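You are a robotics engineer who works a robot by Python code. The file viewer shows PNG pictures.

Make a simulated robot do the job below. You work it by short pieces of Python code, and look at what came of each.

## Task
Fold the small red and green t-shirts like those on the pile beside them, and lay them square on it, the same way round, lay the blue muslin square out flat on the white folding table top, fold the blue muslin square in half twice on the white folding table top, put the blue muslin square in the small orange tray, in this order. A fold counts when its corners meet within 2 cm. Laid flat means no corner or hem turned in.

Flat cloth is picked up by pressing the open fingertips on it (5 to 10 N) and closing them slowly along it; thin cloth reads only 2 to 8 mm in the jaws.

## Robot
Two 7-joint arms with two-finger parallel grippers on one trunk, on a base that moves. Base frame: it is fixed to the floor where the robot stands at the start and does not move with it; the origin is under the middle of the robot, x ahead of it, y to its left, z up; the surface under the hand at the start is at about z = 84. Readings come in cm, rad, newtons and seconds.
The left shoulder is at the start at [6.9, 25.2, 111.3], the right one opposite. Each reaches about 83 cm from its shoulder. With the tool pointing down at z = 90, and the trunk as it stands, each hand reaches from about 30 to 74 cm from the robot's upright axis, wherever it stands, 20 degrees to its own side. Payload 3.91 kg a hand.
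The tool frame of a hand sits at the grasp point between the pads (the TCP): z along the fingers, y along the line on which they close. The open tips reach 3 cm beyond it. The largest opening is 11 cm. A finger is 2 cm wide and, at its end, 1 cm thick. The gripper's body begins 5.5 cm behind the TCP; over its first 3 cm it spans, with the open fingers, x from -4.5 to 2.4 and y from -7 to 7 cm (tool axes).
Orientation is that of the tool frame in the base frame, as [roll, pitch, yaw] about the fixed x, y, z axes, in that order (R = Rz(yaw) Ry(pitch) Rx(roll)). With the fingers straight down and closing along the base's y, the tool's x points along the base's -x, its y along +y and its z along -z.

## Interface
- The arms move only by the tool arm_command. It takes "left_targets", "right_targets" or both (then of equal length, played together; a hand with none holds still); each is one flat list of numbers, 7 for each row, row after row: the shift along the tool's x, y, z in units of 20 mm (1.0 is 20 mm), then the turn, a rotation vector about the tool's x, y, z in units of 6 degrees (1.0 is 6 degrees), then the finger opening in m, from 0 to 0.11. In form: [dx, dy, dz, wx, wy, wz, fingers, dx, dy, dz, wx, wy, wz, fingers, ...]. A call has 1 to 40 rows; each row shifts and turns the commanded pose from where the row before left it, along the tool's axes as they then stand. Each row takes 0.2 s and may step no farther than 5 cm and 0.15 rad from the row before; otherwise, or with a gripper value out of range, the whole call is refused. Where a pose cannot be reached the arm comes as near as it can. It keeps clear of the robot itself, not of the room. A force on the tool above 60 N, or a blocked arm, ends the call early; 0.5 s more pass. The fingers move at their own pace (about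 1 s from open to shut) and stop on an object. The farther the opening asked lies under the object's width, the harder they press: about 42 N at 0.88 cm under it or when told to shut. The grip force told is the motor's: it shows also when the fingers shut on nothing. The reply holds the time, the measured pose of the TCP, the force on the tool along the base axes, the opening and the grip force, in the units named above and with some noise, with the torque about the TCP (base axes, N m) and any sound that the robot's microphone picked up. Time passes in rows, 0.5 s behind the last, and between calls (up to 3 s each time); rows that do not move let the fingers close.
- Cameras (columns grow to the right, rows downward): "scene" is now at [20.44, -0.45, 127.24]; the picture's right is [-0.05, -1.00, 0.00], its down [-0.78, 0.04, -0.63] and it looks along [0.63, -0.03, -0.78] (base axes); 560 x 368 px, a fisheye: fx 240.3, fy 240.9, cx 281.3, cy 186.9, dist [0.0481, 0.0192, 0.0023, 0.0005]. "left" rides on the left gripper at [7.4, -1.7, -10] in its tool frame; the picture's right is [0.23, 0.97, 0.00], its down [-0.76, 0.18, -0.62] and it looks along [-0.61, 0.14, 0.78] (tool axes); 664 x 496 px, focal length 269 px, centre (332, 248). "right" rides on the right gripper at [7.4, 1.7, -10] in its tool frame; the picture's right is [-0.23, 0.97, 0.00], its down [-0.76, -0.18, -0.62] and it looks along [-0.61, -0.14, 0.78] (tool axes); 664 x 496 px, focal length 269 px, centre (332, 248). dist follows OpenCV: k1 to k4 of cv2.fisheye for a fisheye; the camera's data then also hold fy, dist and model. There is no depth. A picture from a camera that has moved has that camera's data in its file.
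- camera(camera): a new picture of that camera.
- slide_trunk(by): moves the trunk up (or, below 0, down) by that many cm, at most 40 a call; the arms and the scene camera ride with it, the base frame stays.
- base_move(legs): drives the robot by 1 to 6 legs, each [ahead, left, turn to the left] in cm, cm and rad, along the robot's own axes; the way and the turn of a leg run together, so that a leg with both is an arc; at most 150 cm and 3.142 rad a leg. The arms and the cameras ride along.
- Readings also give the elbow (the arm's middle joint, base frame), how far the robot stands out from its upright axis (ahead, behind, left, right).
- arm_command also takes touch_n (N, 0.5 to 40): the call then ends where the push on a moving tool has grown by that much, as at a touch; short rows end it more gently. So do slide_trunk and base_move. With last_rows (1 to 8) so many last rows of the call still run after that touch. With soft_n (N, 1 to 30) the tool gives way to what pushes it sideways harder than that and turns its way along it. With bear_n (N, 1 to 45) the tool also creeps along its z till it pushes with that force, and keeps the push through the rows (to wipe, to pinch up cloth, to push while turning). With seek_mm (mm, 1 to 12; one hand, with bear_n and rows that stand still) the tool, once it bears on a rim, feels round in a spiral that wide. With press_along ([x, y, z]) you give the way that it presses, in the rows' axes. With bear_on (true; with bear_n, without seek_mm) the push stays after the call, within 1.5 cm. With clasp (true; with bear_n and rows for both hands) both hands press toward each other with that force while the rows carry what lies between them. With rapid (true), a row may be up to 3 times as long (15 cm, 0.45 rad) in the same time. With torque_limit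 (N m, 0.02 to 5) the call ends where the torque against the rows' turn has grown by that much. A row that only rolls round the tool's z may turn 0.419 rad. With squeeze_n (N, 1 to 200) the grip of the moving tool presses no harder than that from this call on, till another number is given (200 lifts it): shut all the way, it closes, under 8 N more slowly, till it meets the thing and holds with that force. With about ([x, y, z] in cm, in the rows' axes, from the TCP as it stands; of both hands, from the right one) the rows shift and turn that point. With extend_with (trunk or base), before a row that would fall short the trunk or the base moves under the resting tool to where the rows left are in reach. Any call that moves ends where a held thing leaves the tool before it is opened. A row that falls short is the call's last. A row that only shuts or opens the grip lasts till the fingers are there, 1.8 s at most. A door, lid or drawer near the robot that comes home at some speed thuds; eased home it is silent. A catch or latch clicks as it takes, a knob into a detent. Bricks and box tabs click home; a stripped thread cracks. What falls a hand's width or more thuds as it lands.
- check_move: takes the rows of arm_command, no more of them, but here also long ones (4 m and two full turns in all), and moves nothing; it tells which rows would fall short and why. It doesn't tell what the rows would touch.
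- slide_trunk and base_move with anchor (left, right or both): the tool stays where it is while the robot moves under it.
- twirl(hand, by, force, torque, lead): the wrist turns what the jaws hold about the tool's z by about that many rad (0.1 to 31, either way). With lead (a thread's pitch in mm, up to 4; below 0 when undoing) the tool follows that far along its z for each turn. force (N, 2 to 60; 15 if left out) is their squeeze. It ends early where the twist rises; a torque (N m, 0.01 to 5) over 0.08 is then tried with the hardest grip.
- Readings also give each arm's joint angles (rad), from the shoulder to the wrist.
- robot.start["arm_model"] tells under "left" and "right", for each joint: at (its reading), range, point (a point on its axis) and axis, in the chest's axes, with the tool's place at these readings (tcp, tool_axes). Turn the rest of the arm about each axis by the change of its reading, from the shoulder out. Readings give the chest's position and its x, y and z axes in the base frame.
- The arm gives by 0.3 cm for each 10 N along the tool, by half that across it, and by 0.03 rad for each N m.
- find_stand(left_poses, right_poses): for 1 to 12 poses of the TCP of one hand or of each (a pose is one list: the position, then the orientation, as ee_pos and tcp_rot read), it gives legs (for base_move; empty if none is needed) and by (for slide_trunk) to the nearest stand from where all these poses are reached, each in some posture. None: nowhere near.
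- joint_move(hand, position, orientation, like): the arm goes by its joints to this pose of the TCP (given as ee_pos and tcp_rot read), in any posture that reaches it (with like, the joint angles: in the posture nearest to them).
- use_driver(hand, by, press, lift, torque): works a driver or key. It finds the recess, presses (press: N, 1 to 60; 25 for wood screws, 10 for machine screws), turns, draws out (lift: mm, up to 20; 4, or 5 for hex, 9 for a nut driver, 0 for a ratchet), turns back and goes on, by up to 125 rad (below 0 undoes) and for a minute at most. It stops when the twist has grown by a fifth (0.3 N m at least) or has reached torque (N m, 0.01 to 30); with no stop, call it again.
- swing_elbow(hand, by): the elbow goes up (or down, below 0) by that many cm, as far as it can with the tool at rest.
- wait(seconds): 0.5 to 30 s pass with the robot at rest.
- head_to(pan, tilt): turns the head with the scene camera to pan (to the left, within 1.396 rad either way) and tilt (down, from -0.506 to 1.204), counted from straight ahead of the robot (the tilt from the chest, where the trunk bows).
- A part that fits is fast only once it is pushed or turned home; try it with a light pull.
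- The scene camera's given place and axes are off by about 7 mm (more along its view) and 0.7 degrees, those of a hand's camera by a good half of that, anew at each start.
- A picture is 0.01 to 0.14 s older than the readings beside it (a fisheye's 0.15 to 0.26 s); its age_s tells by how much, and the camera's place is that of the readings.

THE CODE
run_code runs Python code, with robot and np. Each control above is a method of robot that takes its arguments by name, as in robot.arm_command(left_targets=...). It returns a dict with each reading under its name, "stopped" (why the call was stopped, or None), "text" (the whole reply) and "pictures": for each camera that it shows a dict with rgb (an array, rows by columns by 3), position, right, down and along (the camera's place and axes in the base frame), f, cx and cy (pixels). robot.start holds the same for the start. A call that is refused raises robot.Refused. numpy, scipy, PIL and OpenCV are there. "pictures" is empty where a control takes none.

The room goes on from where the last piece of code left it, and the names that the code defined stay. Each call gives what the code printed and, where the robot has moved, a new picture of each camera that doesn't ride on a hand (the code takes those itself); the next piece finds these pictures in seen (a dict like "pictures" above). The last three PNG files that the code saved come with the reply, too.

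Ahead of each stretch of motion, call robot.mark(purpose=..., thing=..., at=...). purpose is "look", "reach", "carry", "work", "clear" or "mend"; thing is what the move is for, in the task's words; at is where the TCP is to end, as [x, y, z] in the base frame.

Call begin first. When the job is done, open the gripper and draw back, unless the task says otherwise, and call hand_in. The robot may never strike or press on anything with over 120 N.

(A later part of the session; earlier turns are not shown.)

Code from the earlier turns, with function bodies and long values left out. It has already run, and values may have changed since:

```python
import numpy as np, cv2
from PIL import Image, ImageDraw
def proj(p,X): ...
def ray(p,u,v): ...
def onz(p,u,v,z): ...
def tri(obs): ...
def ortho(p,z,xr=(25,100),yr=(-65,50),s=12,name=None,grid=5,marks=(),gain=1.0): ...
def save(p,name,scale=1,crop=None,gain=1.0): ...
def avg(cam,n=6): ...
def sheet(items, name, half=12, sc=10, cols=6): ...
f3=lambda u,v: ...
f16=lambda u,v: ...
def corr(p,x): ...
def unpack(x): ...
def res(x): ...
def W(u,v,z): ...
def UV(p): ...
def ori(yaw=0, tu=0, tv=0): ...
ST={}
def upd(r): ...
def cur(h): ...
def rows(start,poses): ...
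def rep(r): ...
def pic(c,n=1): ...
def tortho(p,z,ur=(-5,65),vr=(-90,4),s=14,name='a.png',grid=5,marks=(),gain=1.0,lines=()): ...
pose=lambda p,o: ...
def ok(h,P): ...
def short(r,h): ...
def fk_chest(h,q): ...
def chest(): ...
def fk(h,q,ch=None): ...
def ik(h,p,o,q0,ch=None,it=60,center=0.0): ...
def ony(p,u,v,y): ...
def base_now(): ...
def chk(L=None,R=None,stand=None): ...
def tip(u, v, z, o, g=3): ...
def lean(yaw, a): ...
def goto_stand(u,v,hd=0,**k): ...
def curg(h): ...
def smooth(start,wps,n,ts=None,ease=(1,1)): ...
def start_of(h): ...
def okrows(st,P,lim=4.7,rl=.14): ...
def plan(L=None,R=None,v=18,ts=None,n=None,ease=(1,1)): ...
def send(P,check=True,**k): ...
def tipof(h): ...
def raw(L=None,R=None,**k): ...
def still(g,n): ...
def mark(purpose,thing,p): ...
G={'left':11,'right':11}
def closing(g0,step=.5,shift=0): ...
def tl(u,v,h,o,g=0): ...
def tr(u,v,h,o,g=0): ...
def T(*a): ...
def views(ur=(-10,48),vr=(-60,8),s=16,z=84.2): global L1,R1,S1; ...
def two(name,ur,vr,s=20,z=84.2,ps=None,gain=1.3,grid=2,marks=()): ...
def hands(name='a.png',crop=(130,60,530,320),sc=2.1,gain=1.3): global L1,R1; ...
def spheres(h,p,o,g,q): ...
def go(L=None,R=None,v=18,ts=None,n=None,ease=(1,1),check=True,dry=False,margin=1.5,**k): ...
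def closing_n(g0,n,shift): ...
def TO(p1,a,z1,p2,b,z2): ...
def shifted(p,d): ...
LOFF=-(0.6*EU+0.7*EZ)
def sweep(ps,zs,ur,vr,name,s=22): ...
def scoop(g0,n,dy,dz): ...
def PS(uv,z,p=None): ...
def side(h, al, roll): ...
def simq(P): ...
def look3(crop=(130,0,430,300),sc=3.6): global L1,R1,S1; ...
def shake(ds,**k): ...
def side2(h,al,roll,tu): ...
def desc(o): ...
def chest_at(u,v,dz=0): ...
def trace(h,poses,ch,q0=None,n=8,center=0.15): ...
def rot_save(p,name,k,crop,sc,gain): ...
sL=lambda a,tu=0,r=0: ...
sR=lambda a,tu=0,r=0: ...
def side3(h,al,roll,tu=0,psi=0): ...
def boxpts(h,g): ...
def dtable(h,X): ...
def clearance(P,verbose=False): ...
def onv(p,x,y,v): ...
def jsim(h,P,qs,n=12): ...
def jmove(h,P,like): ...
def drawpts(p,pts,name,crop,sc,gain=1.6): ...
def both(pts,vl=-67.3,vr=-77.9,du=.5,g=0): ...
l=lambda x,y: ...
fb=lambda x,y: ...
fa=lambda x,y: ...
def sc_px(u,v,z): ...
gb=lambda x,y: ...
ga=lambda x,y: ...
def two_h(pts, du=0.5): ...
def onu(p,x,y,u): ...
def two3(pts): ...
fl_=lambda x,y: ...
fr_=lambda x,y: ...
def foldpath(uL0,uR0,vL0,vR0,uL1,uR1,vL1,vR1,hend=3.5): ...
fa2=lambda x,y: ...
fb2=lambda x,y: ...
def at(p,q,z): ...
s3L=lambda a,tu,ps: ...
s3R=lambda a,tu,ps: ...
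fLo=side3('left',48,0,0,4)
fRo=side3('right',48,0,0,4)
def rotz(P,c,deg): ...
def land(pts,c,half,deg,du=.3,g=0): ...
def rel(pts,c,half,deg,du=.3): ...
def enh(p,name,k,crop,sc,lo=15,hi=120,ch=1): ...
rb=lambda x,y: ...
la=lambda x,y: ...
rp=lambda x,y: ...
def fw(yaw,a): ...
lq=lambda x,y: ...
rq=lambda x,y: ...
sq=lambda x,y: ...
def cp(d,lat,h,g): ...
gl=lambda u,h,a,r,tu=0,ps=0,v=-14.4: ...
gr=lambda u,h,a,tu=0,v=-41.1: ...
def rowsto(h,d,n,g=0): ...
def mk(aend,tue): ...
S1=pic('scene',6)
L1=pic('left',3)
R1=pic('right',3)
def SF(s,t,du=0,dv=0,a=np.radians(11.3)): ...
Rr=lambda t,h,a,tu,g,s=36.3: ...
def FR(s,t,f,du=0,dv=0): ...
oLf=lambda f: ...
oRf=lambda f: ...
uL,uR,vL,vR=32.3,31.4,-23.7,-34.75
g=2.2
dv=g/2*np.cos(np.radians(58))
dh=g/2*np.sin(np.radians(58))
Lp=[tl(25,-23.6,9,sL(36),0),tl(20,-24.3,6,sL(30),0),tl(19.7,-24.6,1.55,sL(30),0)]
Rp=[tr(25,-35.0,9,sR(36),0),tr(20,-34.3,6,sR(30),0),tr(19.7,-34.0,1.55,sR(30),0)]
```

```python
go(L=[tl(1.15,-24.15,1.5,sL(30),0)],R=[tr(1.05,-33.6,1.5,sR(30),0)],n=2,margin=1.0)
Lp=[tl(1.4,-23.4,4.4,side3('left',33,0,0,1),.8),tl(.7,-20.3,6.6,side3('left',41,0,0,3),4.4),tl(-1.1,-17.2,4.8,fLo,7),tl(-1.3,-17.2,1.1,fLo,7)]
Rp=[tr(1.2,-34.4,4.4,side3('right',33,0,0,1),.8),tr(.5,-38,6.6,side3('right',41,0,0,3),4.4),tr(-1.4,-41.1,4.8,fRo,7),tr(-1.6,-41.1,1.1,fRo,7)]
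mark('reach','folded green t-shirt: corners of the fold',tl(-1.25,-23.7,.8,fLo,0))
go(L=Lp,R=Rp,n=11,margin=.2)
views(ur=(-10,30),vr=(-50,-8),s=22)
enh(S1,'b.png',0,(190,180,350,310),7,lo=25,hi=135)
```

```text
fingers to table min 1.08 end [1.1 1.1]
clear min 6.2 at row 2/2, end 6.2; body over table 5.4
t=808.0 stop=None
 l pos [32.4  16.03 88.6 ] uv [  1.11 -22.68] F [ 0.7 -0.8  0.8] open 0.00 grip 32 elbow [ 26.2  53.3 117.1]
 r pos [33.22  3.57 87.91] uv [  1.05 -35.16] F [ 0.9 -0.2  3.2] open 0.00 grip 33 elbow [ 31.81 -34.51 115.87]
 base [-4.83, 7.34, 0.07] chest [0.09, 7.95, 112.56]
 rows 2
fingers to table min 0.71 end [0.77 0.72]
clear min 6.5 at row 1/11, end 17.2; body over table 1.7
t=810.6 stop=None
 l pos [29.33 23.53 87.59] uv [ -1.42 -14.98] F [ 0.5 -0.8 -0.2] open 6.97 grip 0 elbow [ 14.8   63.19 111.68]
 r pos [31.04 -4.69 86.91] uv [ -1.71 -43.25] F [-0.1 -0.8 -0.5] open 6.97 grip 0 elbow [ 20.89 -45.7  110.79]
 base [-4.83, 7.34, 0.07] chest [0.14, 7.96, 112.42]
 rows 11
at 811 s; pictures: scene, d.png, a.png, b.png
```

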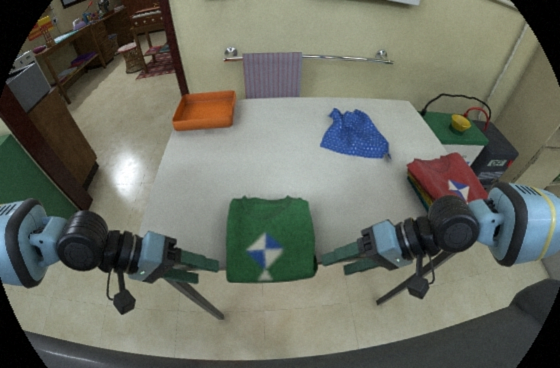

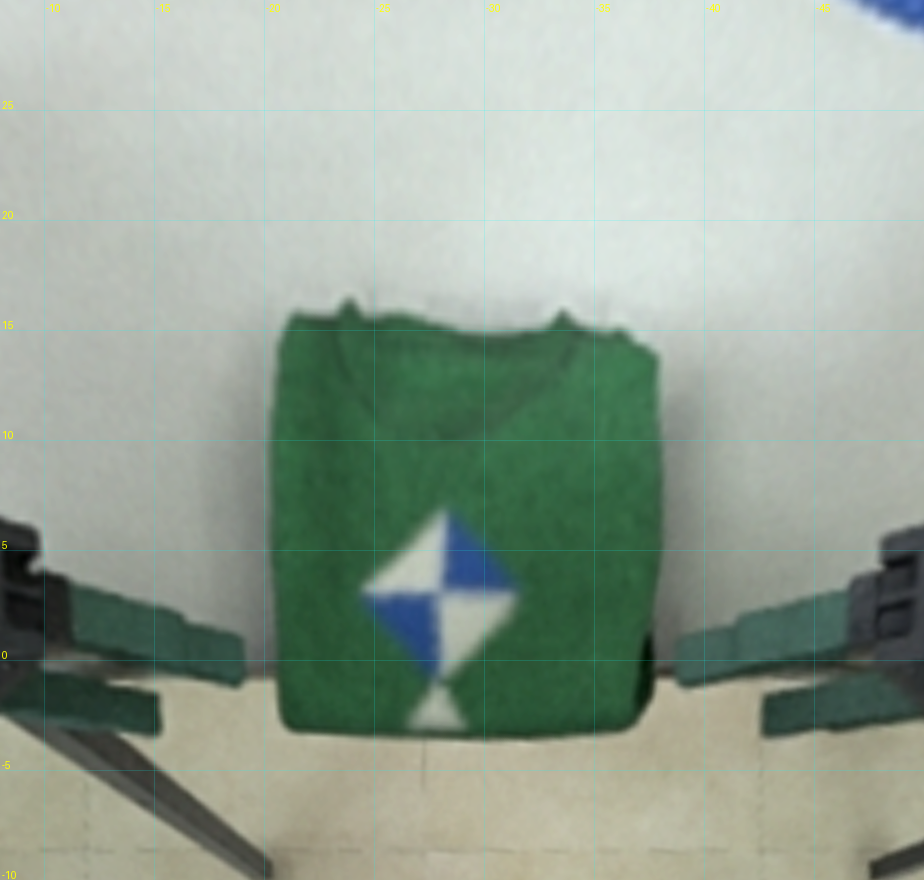

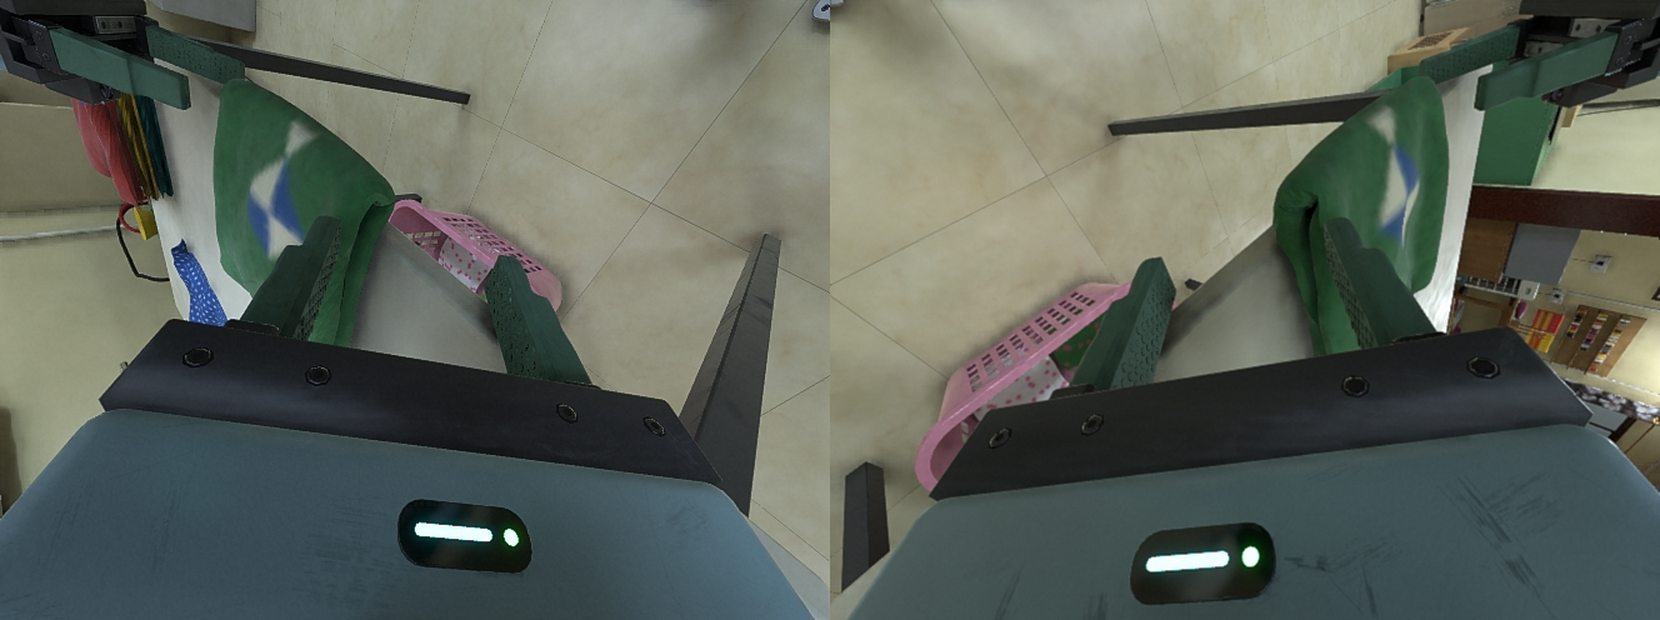

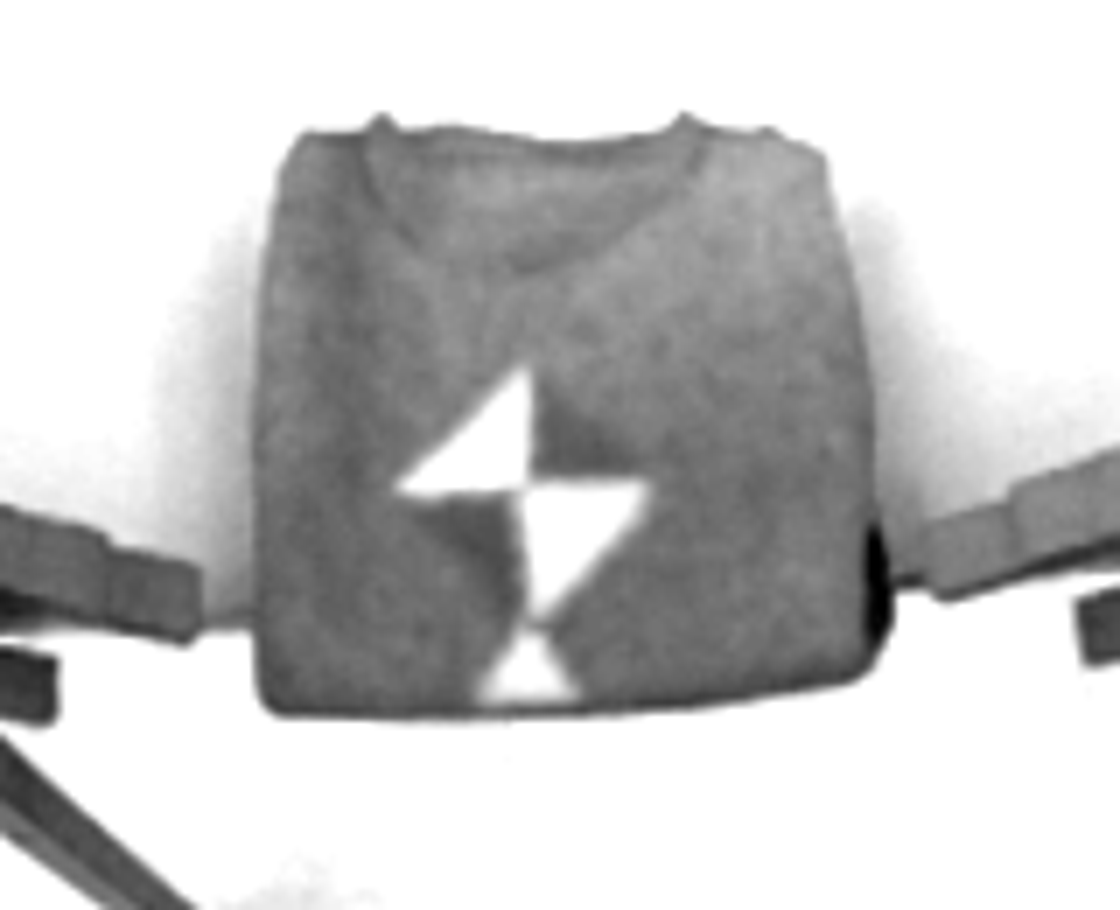

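```python
print('print centre',T((S1,190+527/7,180+488/7),(R1,(1408-830)/1.25,190/1.25)), 'tail',T((S1,190+532/7,180+622/7),(R1,(1394-830)/1.25,141/1.25)))
print('L corner',onv(L1,315,161,-20.9),onv(L1,299,165,-20.9),onv(L1,280,190,-20.9),onv(L1,305,185,-20.9))
print('R corner',onv(R1,356,165,-37.8),onv(R1,388,158,-37.3),onv(R1,375,170,-37.8),onv(R1,360,200,-37.8))
enh(L1,'a.png',0,(160,40,440,290),4,lo=15,hi=130);enh(R1,'b.png',0,(240,40,520,290),4,lo=15,hi=130)
```

```text
print centre (array([  1.39, -28.18,  87.07]), array([0.23, 0.23])) tail (array([ -1.76, -28.18,  86.13]), array([0.07, 0.07]))
L corner [ -1.87 -20.9    0.47] [ -1.7 -20.9   1.7] [ -0.08 -20.9    2.77] [ -0.16 -20.9    0.8 ]
R corner [ -2.71 -37.8    1.08] [ -3.04 -37.3    3.01] [ -2.53 -37.8    2.4 ] [ -0.19 -37.8    0.72]
at 811 s; pictures: a.png, b.png
```

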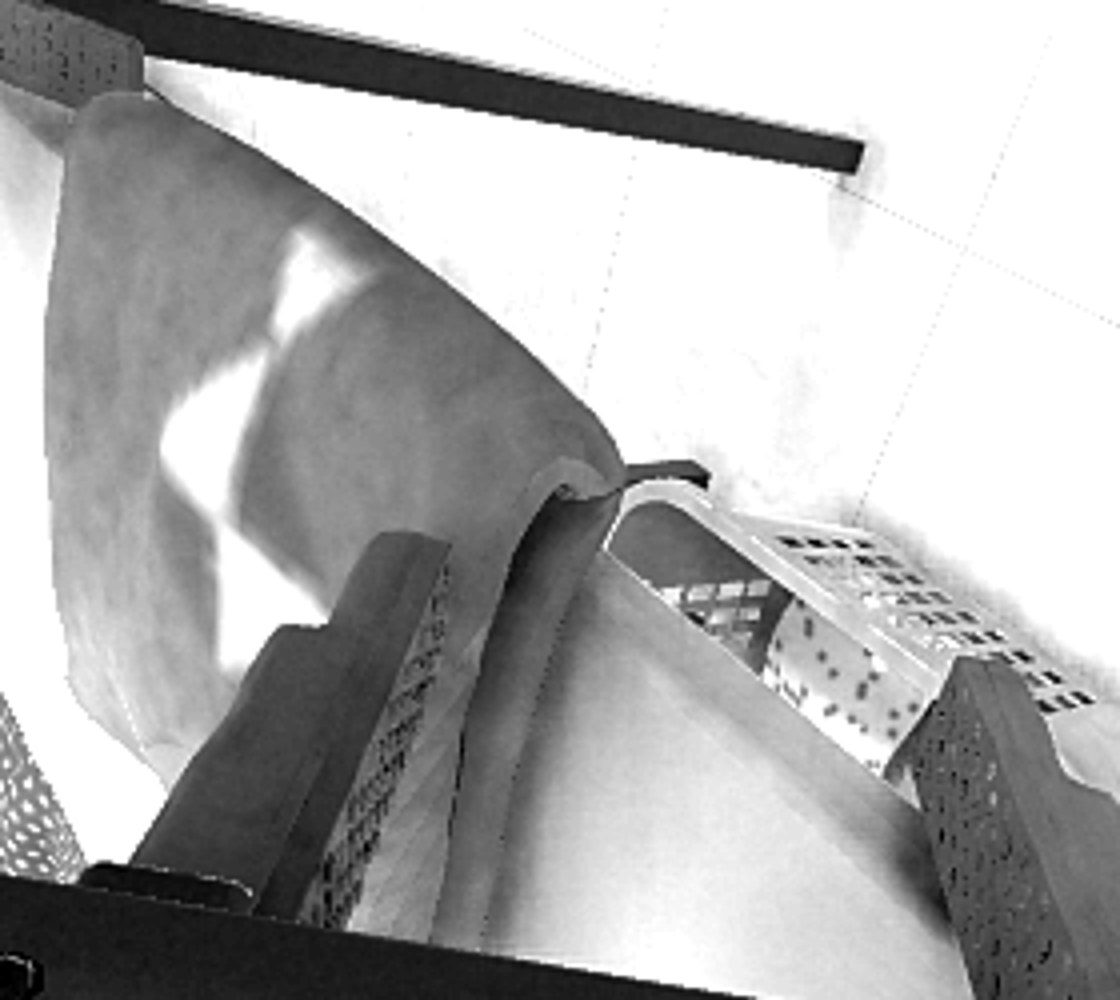

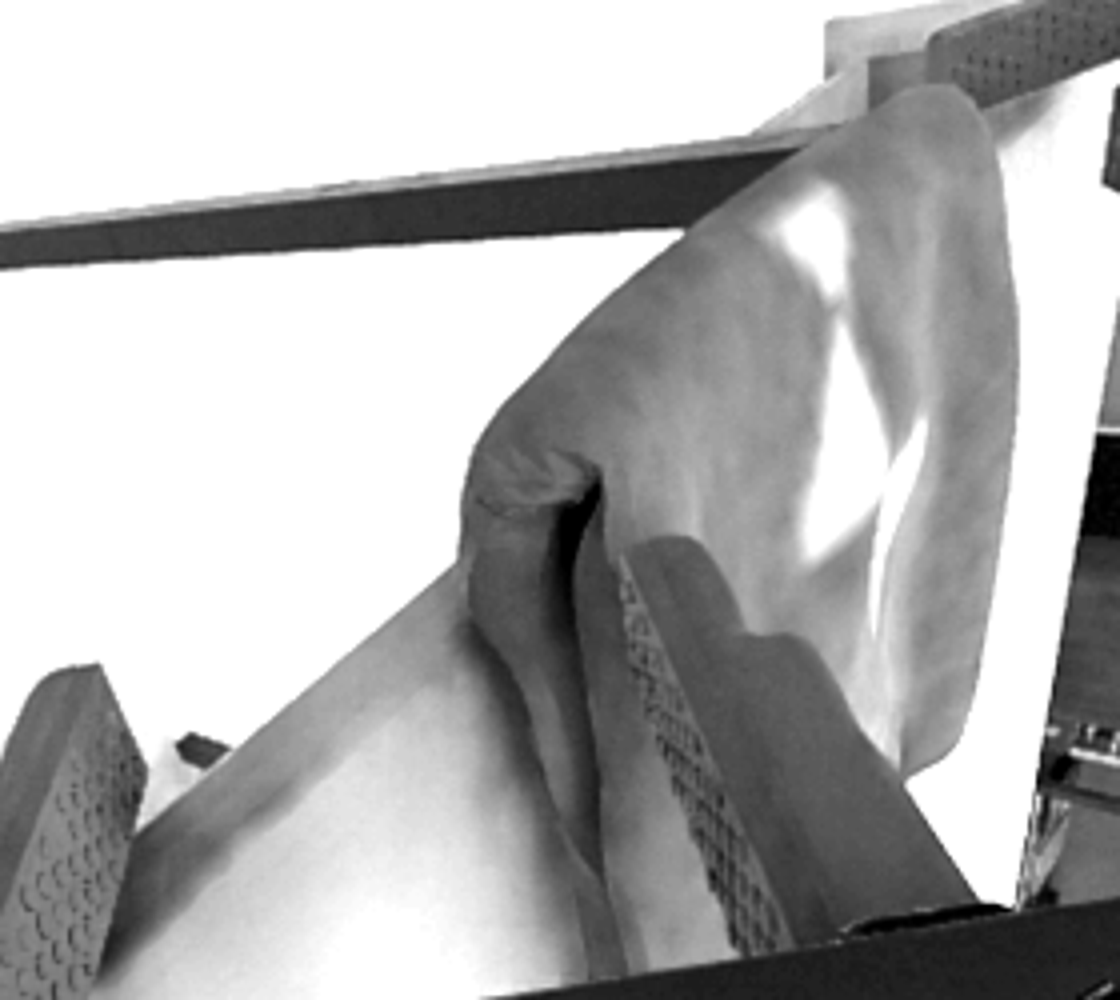

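```python
go(L=[tl(-1.25,-23.8,1.25,fLo,7)],R=[tr(-1.55,-34.6,1.65,fRo,7)],n=4,margin=.2)
go(L=[tl(-1.2,-23.9,1.0,fLo,3.6),tl(-1.2,-23.9,.8,fLo,0)],R=[tr(-1.5,-34.5,1.2,fRo,3.6),tr(-1.5,-34.5,.8,fRo,0)],n=7,margin=.2)
views(ur=(-10,30),vr=(-50,-8),s=22)
enh(S1,'b.png',0,(190,180,350,310),7,lo=25,hi=135)
```

```text
fingers to table min 0.67 end [0.72 0.67]
clear min 4.1 at row 4/4, end 4.1; body over table 1.7
t=812.0 stop=None
 l pos [29.78 16.91 87.75] uv [ -1.44 -21.61] F [ 0.5 -0.8 -0.3] open 6.97 grip 0 elbow [ 21.21  59.11 110.99]
 r pos [30.68  1.75 87.44] uv [ -1.62 -36.8 ] F [-0.2 -1.1 -0.6] open 6.97 grip 0 elbow [ 26.81 -41.1  110.8 ]
 base [-4.83, 7.34, 0.07] chest [0.12, 7.95, 112.46]
 rows 4
fingers to table min 0.51 end [0.57 0.52]
clear min 4.3 at row 1/7, end 8.6; body over table 1.4
t=819.0 stop=None
 l pos [29.9  16.89 87.35] uv [ -1.32 -21.64] F [ 0.6 -2.2  1.6] open 0.80 grip 14 elbow [ 21.4   58.99 111.01]
 r pos [30.56  1.78 86.66] uv [ -1.73 -36.76] F [-0.3  0.4  0.8] open 0.85 grip 15 elbow [ 26.99 -40.89 110.41]
 base [-4.83, 7.34, 0.07] chest [0.12, 7.95, 112.47]
 rows 7
at 819 s; pictures: scene, d.png, a.png, b.png
```

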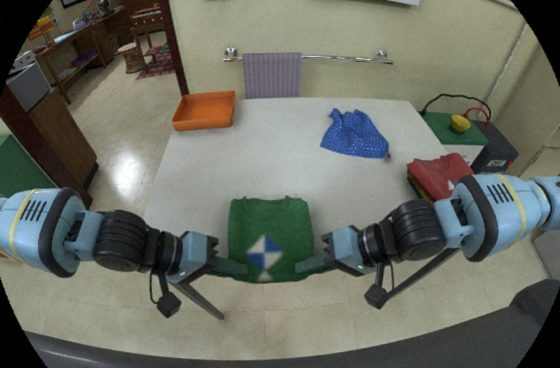

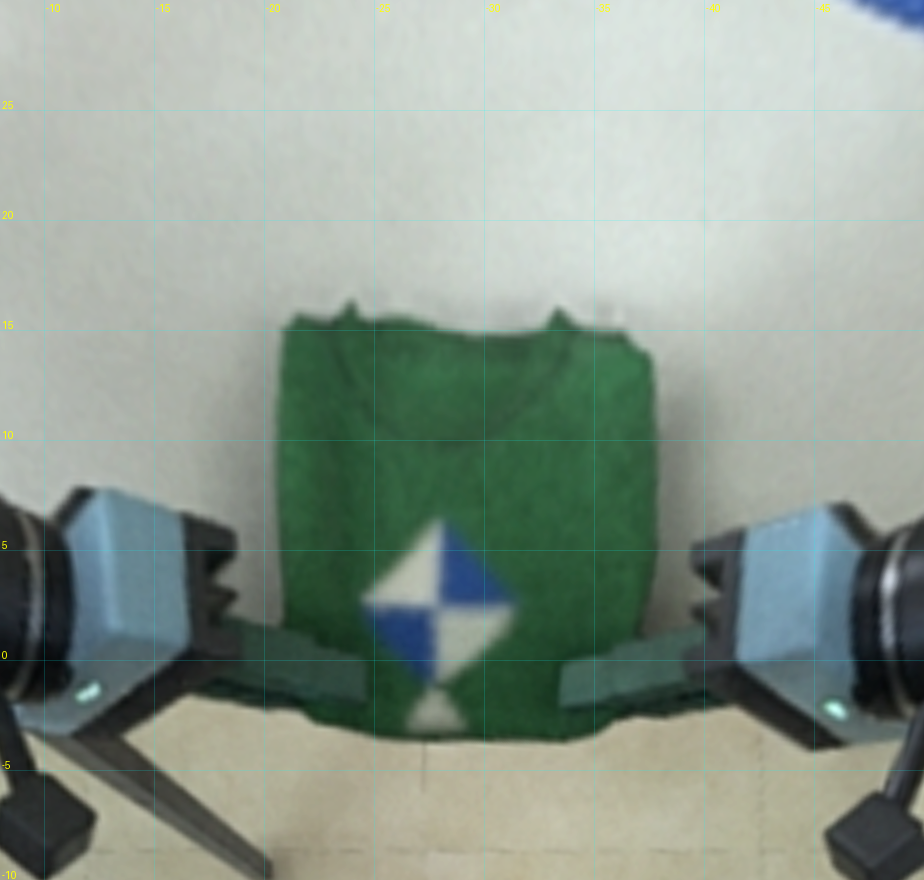

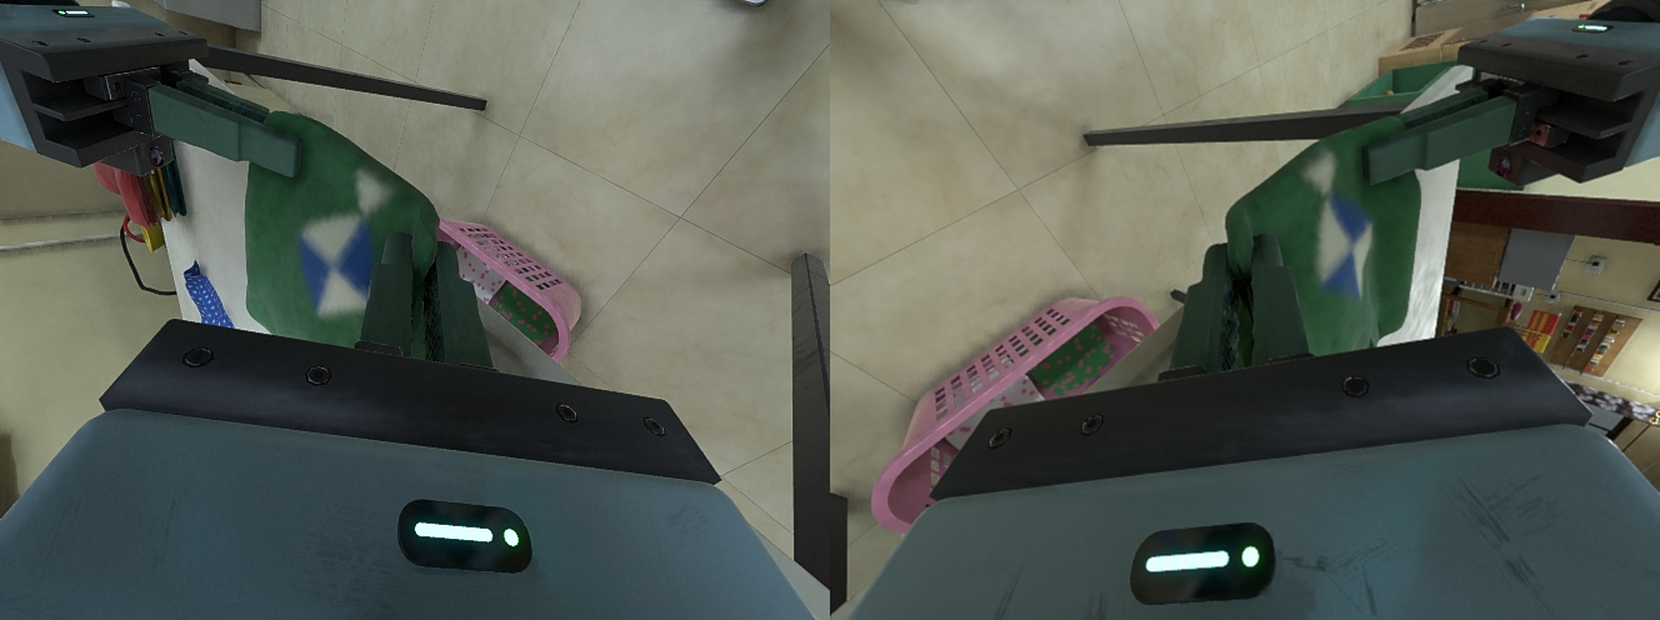

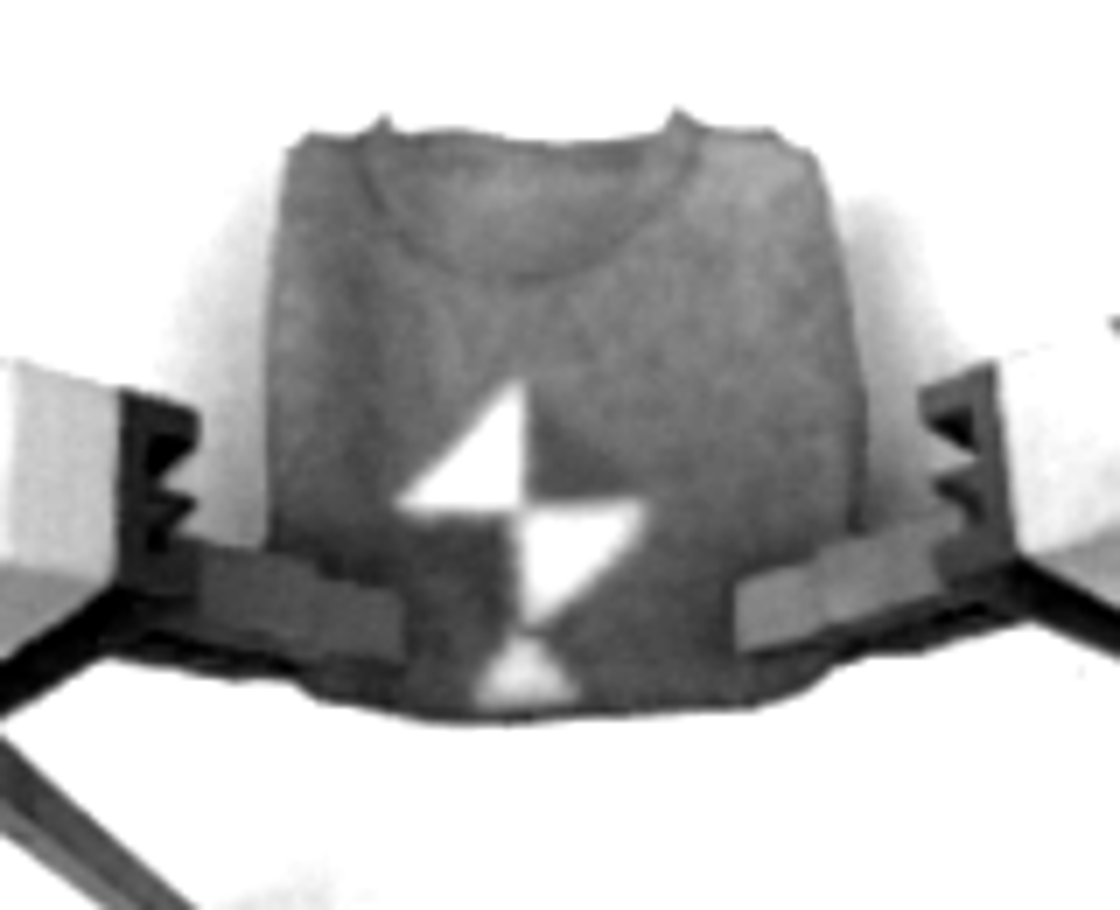

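```python
print(G,{k:v for k,v in ST.items() if 'grip' in k or 'open' in k})
k=both([(-1.6,4,54,5),(1.3,11.5,70,20),(6.5,20,80,32),(12,27.5,84,35)],-23.8,-34.6,du=.3)
mark('carry','folded green t-shirt: onto the pile',tl(6.4,-69.5,9,sL(68,0,5),0))
go(**k,v=14,margin=.2)
S1=pic('scene',3);L1=pic('left',2);R1=pic('right',2);Image.fromarray(np.hstack([L1['rgb'],R1['rgb']])).resize((1660,620),Image.LANCZOS).save('a.png')
Image.fromarray(S1['rgb']).resize((1400,920),Image.LANCZOS).save('b.png')
```

```text
{'left': np.float64(0.0), 'right': np.float64(0.0)} {'left_opening': 0.8, 'right_opening': 0.85}
fingers to table min 1.30 end [26.06 26.06]
clear min 8.8 at row 1/13, end 10.1; body over table 2.0
t=822.1 stop=None
 l pos [ 43.4   18.6  112.32] uv [ 12.27 -20.89] F [ 0.8 -2.3 -0.8] open 0.75 grip 12 elbow [ 21.19  58.69 106.51]
 r pos [ 44.47   1.96 111.56] uv [ 12.15 -37.57] F [-0.1  0.2 -1.2] open 0.82 grip 14 elbow [ 27.11 -40.1  105.7 ]
 base [-4.83, 7.34, 0.07] chest [0.12, 7.94, 112.48]
 rows 13
at 823 s; pictures: scene, a.png, b.png
```

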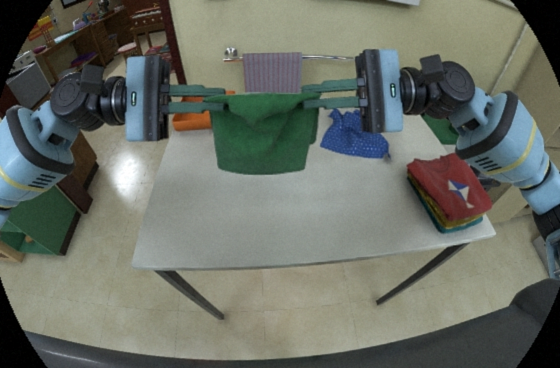

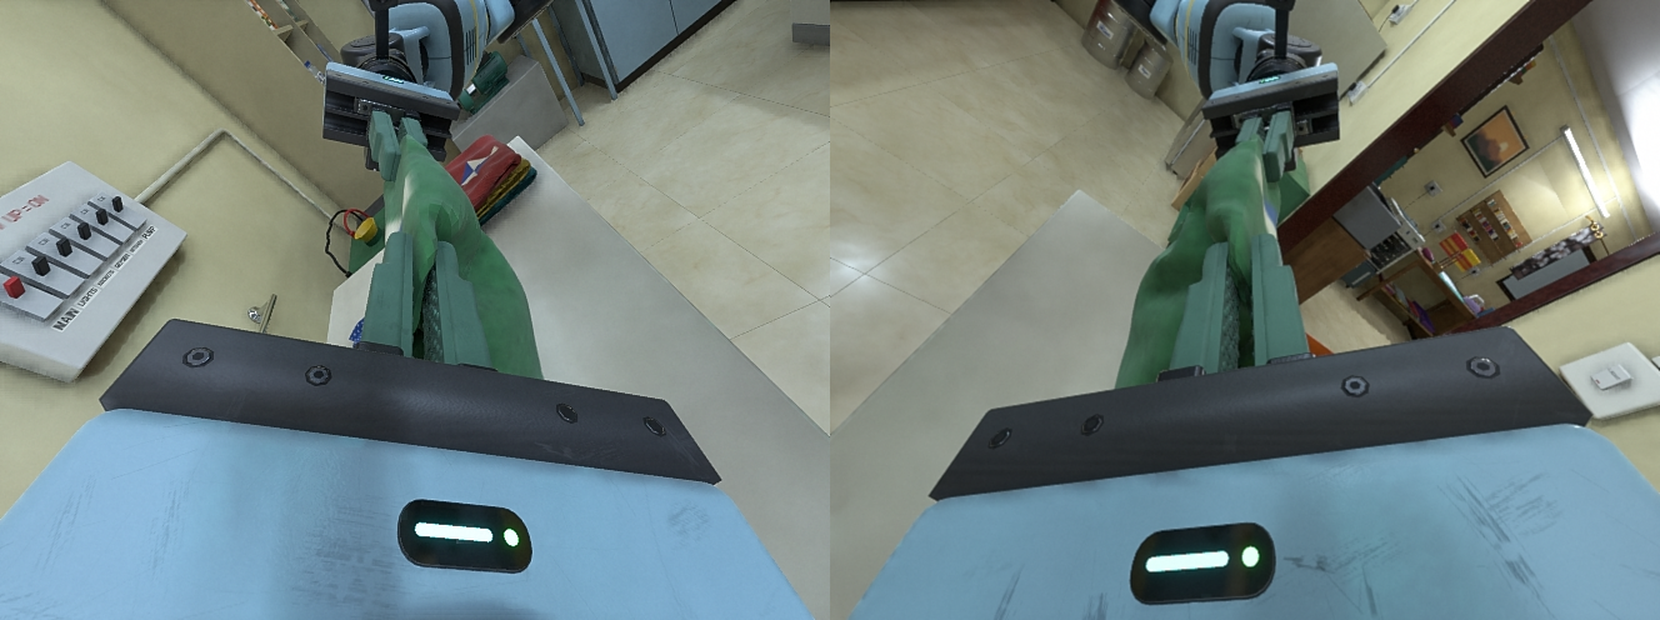

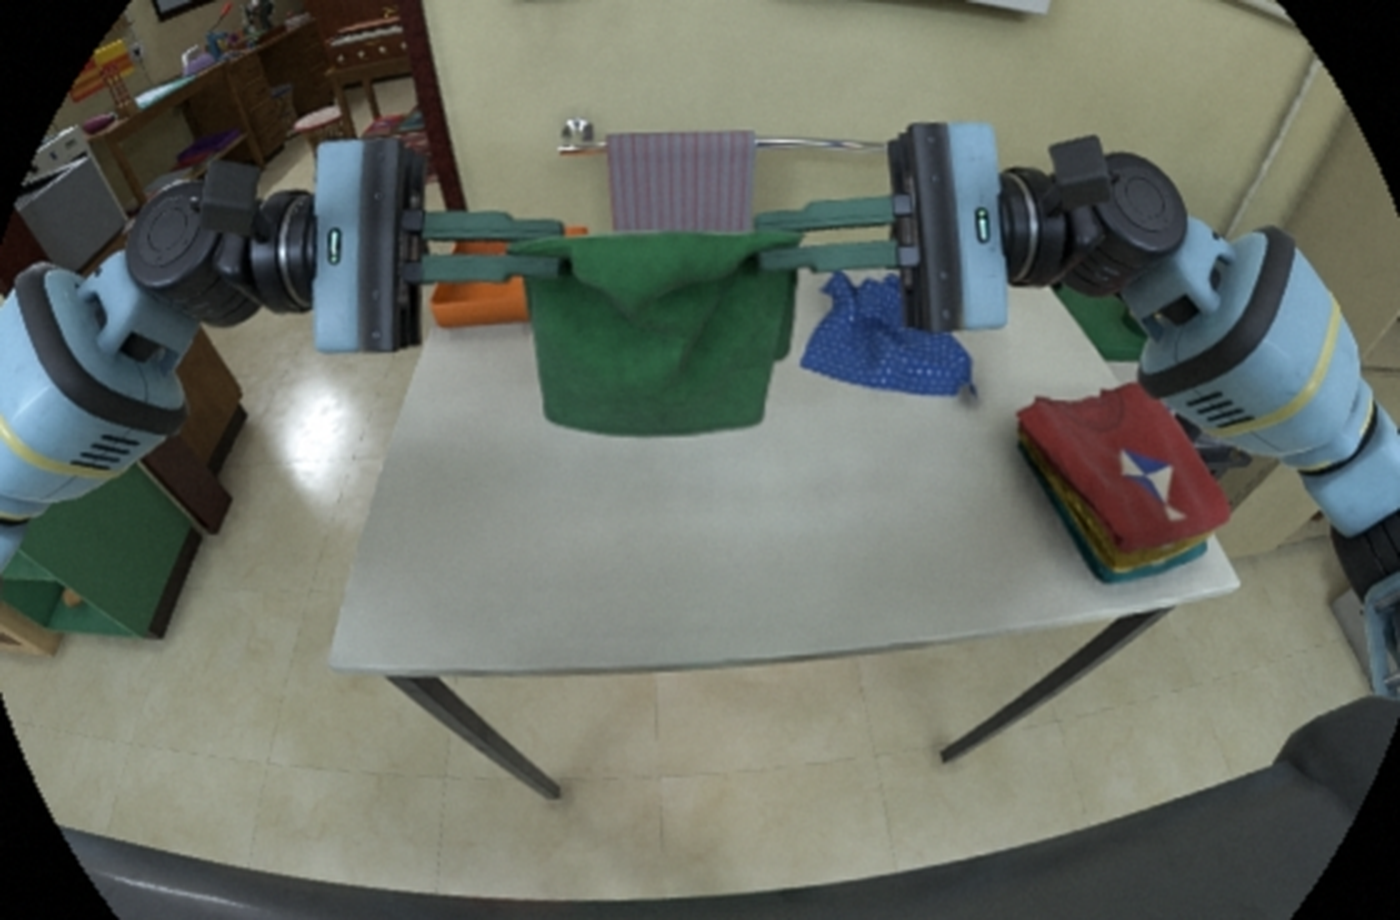

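```python
Sa=pic('scene',4)
goto_stand(-36.6,-69)
print(tipof('left'),tipof('right'))
S1=pic('scene',4);L1=pic('left',2);R1=pic('right',2);Image.fromarray(np.hstack([L1['rgb'],R1['rgb']])).resize((1660,620),Image.LANCZOS).save('a.png')
rot_save(S1,'b.png',0,(190,60,390,270),5,1.3)
rot_save(Sa,'d.png',0,(390,135,510,245),8,1.5)
```

```text
t=826.8 stop=None
 l pos [ 46.37 -22.02 112.28] uv [ 12.35 -61.62] F [ 0.8 -2.5 -0.8] open 0.75 grip 12 elbow [ 23.9   18.11 106.51]
 r pos [ 47.44 -38.69 111.51] uv [ 12.23 -78.33] F [ 0.   0.1 -0.8] open 0.82 grip 14 elbow [ 30.22 -80.81 105.7 ]
 base [-1.93, -33.02, 0.074] chest [3.13, -32.86, 112.49]
stand [-36.61 -69.17] 0.1698876839680912
[ 12.35 -64.6  111.95] [ 12.22 -75.34 111.18]
at 828 s; pictures: scene, a.png, b.png, d.png
```

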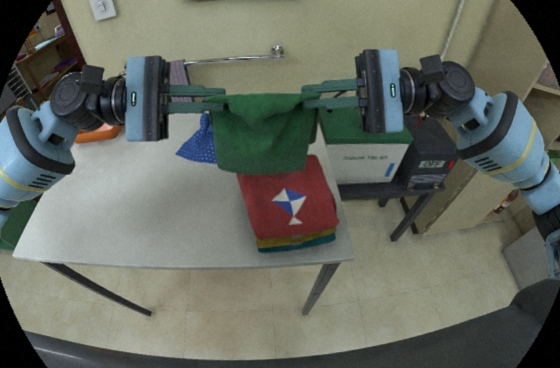

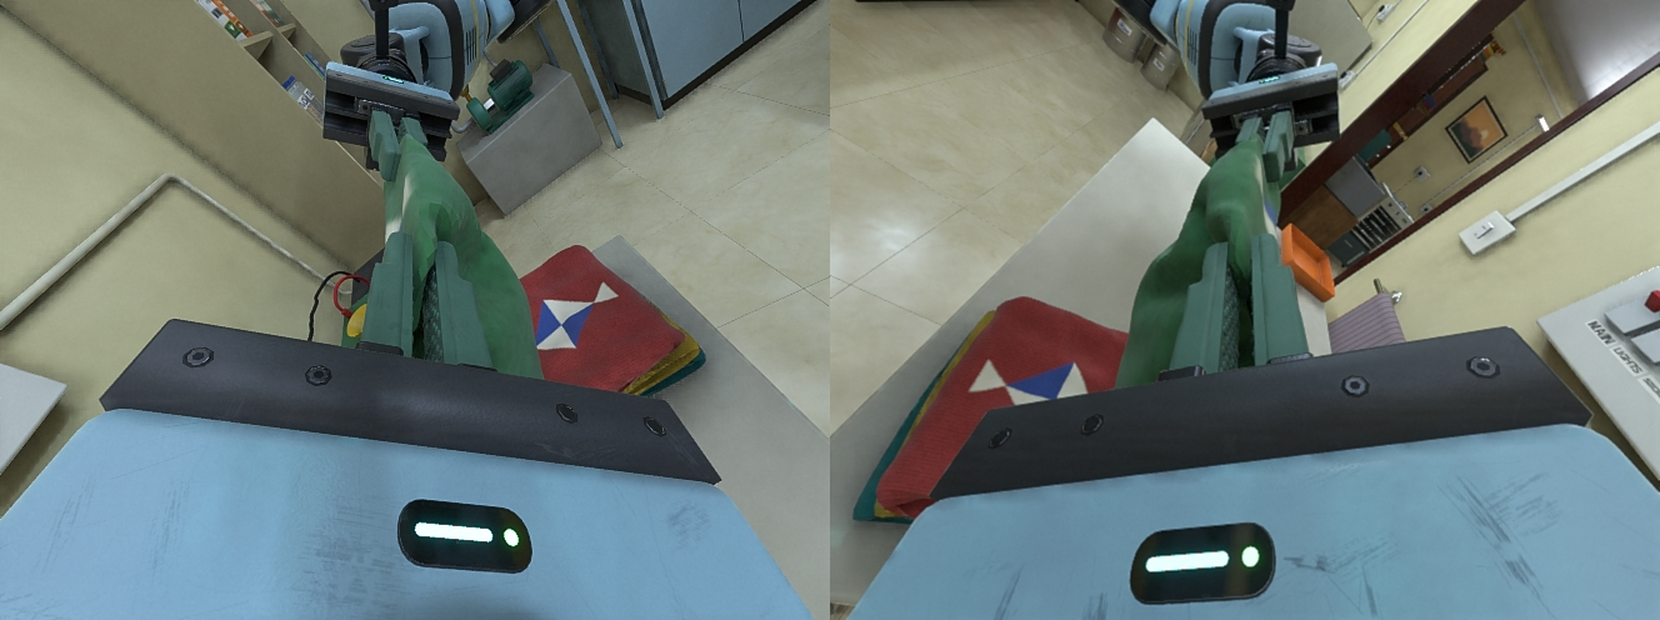

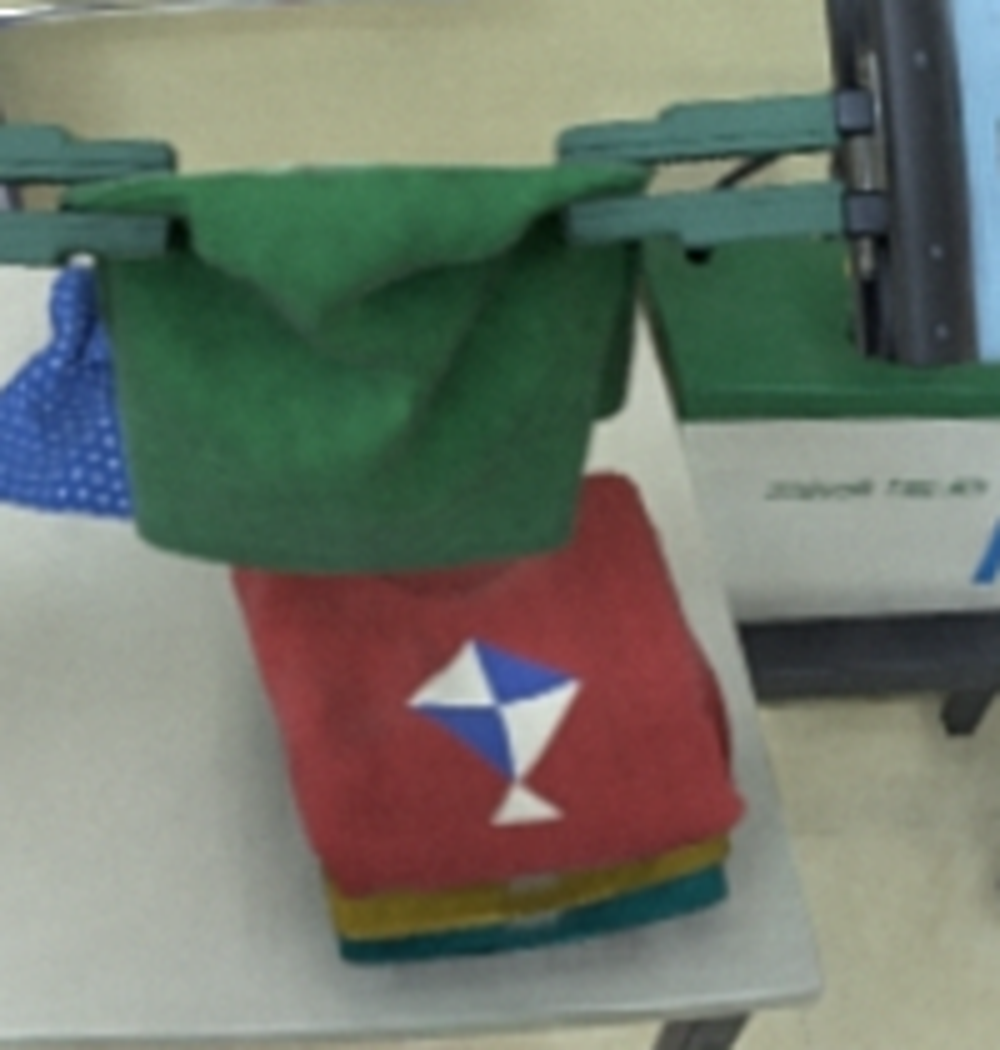

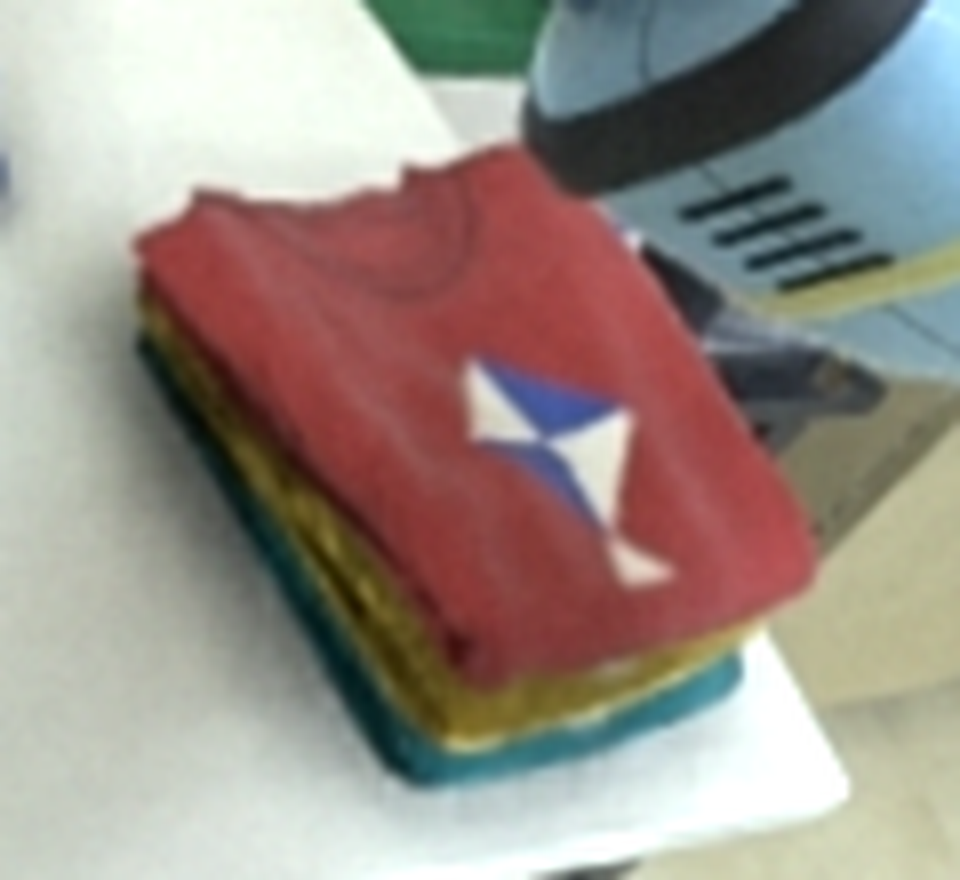

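```python
b=lambda x,y:(190+x/5,60+y/5);d=lambda x,y:(390+x/8,135+y/8)
for n,p,q in [('print c',b(497,705),d(547,440)),('print top',b(472,640),d(470,355)),('print L',b(408,705),d(470,440)),('print R',b(583,682),d(632,410)),('tail',b(520,783),d(612,538)),('tailL',b(493,825),d(625,585)),('near L',b(340,892),d(480,685)),('near R',b(745,815),d(815,580)),('far R',b(620,475),d(520,148)),('teal L',b(348,962),d(420,785)),('teal R',b(727,895),d(742,685))]:
    x,e=T((S1,*p),(Sa,*q));print(n,np.round(x-[0,0,83.7],1),e)
for n,q in [('far L',d(135,245)),('HSP L',d(195,190)),('HSP R',d(405,168))]: print(n,[at(Sa,q,83.7+h) for h in (5,6,7)])
print('hem bottom',[onu(S1,*b(350,575),u) for u in (11,12,13,14,15)])
print('L cam', T((S1,*b(497,705)),(shifted(L1,LOFF),561/1.25,322/1.25)), 'tail R',T((S1,*b(520,783)),(R1,(1005-830)/1.25,385/1.25)))
tortho(S1,83.7+5.8,ur=(-2,28),vr=(-90,-60),s=28,name='a.png',grid=2,gain=1.3)
```

```text
print c [ 10.3 -73.9   6. ] [0.09 0.09]
print top [ 13.9 -73.3   5.6] [0.04 0.04]
print L [ 10.2 -70.5   6.4] [0.09 0.09]
print R [ 10.6 -77.2   6.8] [0.09 0.09]
tail [  6.7 -74.5   5.9] [0.12 0.12]
tailL [  4.8 -73.3   6.5] [0.08 0.08]
near L [  3.1 -67.7   5. ] [0.13 0.13]
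near R [  4.8 -82.7   5.5] [0.25 0.25]
far R [ 22.4 -80.7   6.3] [0.09 0.09]
teal L [  2.2 -67.7   1.1] [0.07 0.07]
teal R [  3.9 -82.8   0.8] [0.19 0.19]
far L [array([ 19.3, -63.4]), array([ 18.4, -62.5]), array([ 17.5, -61.6])]
HSP L [array([ 21.7, -66.8]), array([ 20.7, -65.8]), array([ 19.7, -64.9])]
HSP R [array([ 22.6, -76.2]), array([ 21.6, -75. ]), array([ 20.6, -73.8])]
hem bottom [array([ 11.  , -68.71,  13.17]), array([ 12.  , -68.67,  12.05]), array([ 13.  , -68.62,  10.94]), array([ 14.  , -68.57,   9.83]), array([ 15.  , -68.52,   8.72])]
L cam (array([ 10.19, -73.98,  90.2 ]), array([0.15, 0.15])) tail R (array([  6.92, -74.33,  89.82]), array([0.19, 0.19]))
at 828 s; pictures: a.png
```

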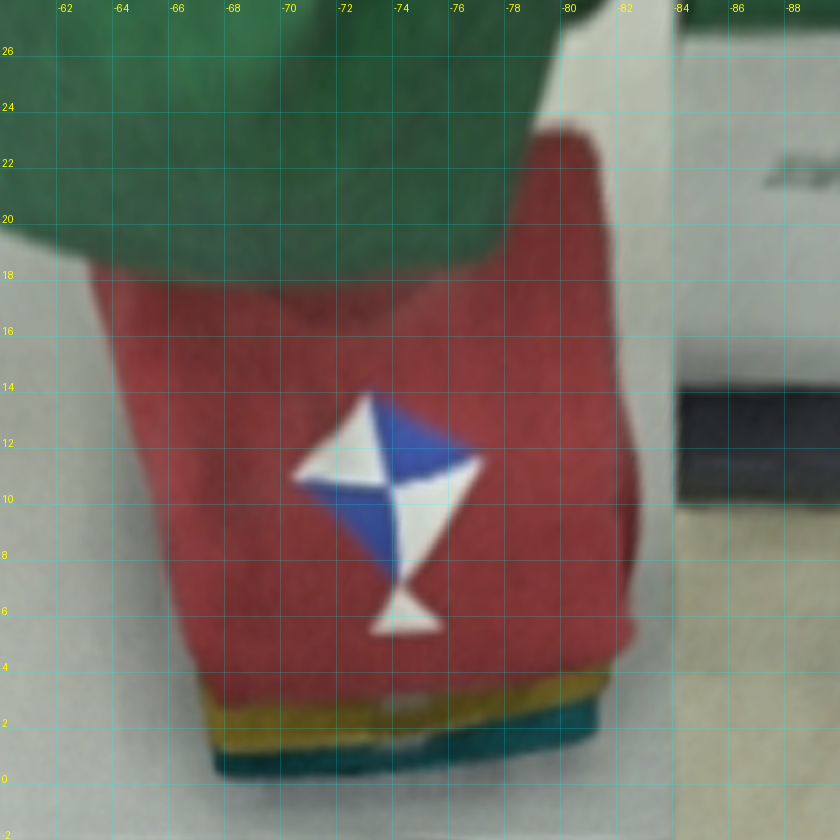

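```python
PC=(5.7,-75.15);DH=2.8
pts=[(19,24.2,84,48),(25.8,22.3,84,62),(27.6,20.6,84,66),(22.5,19.6,84,64),(17,17.2,82,56),(12,13.2,78,44),(8,8.8,72,24),(6.1,6.0,68,5)]
pts=[(u,h+DH,a,r) for u,h,a,r in pts]
k=land(pts,PC,5.4,7.2)
mark('carry','folded green t-shirt: onto the pile',k['L'][-1])
go(L=k['L'][:5],R=k['R'][:5],v=12,margin=.2)
def look3(crop=(190,60,390,270)):
    global S1,L1,R1
    S1=pic('scene',4);L1=pic('left',2);R1=pic('right',2);Image.fromarray(np.hstack([L1['rgb'],R1['rgb']])).resize((1660,620),Image.LANCZOS).save('a.png')
    rot_save(S1,'b.png',0,crop,5,1.3)
look3()
```

```text
fingers to table min 18.73 end [18.73 18.73]
clear min 9.8 at row 3/17, end 10.1; body over table 13.7
t=831.9 stop=None
 l pos [ 50.42 -25.47 104.89] uv [ 16.14 -65.35] F [ 0.9 -2.7 -0.8] open 0.75 grip 13 elbow [ 25.8   15.11 102.21]
 r pos [ 53.44 -41.89 104.22] uv [ 17.99 -81.94] F [ 0.   0.5 -0.7] open 0.82 grip 13 elbow [ 31.8  -76.7  100.09]
 base [-1.93, -32.99, 0.074] chest [3.11, -32.73, 112.51]
 rows 17
at 832 s; pictures: scene, a.png, b.png
```

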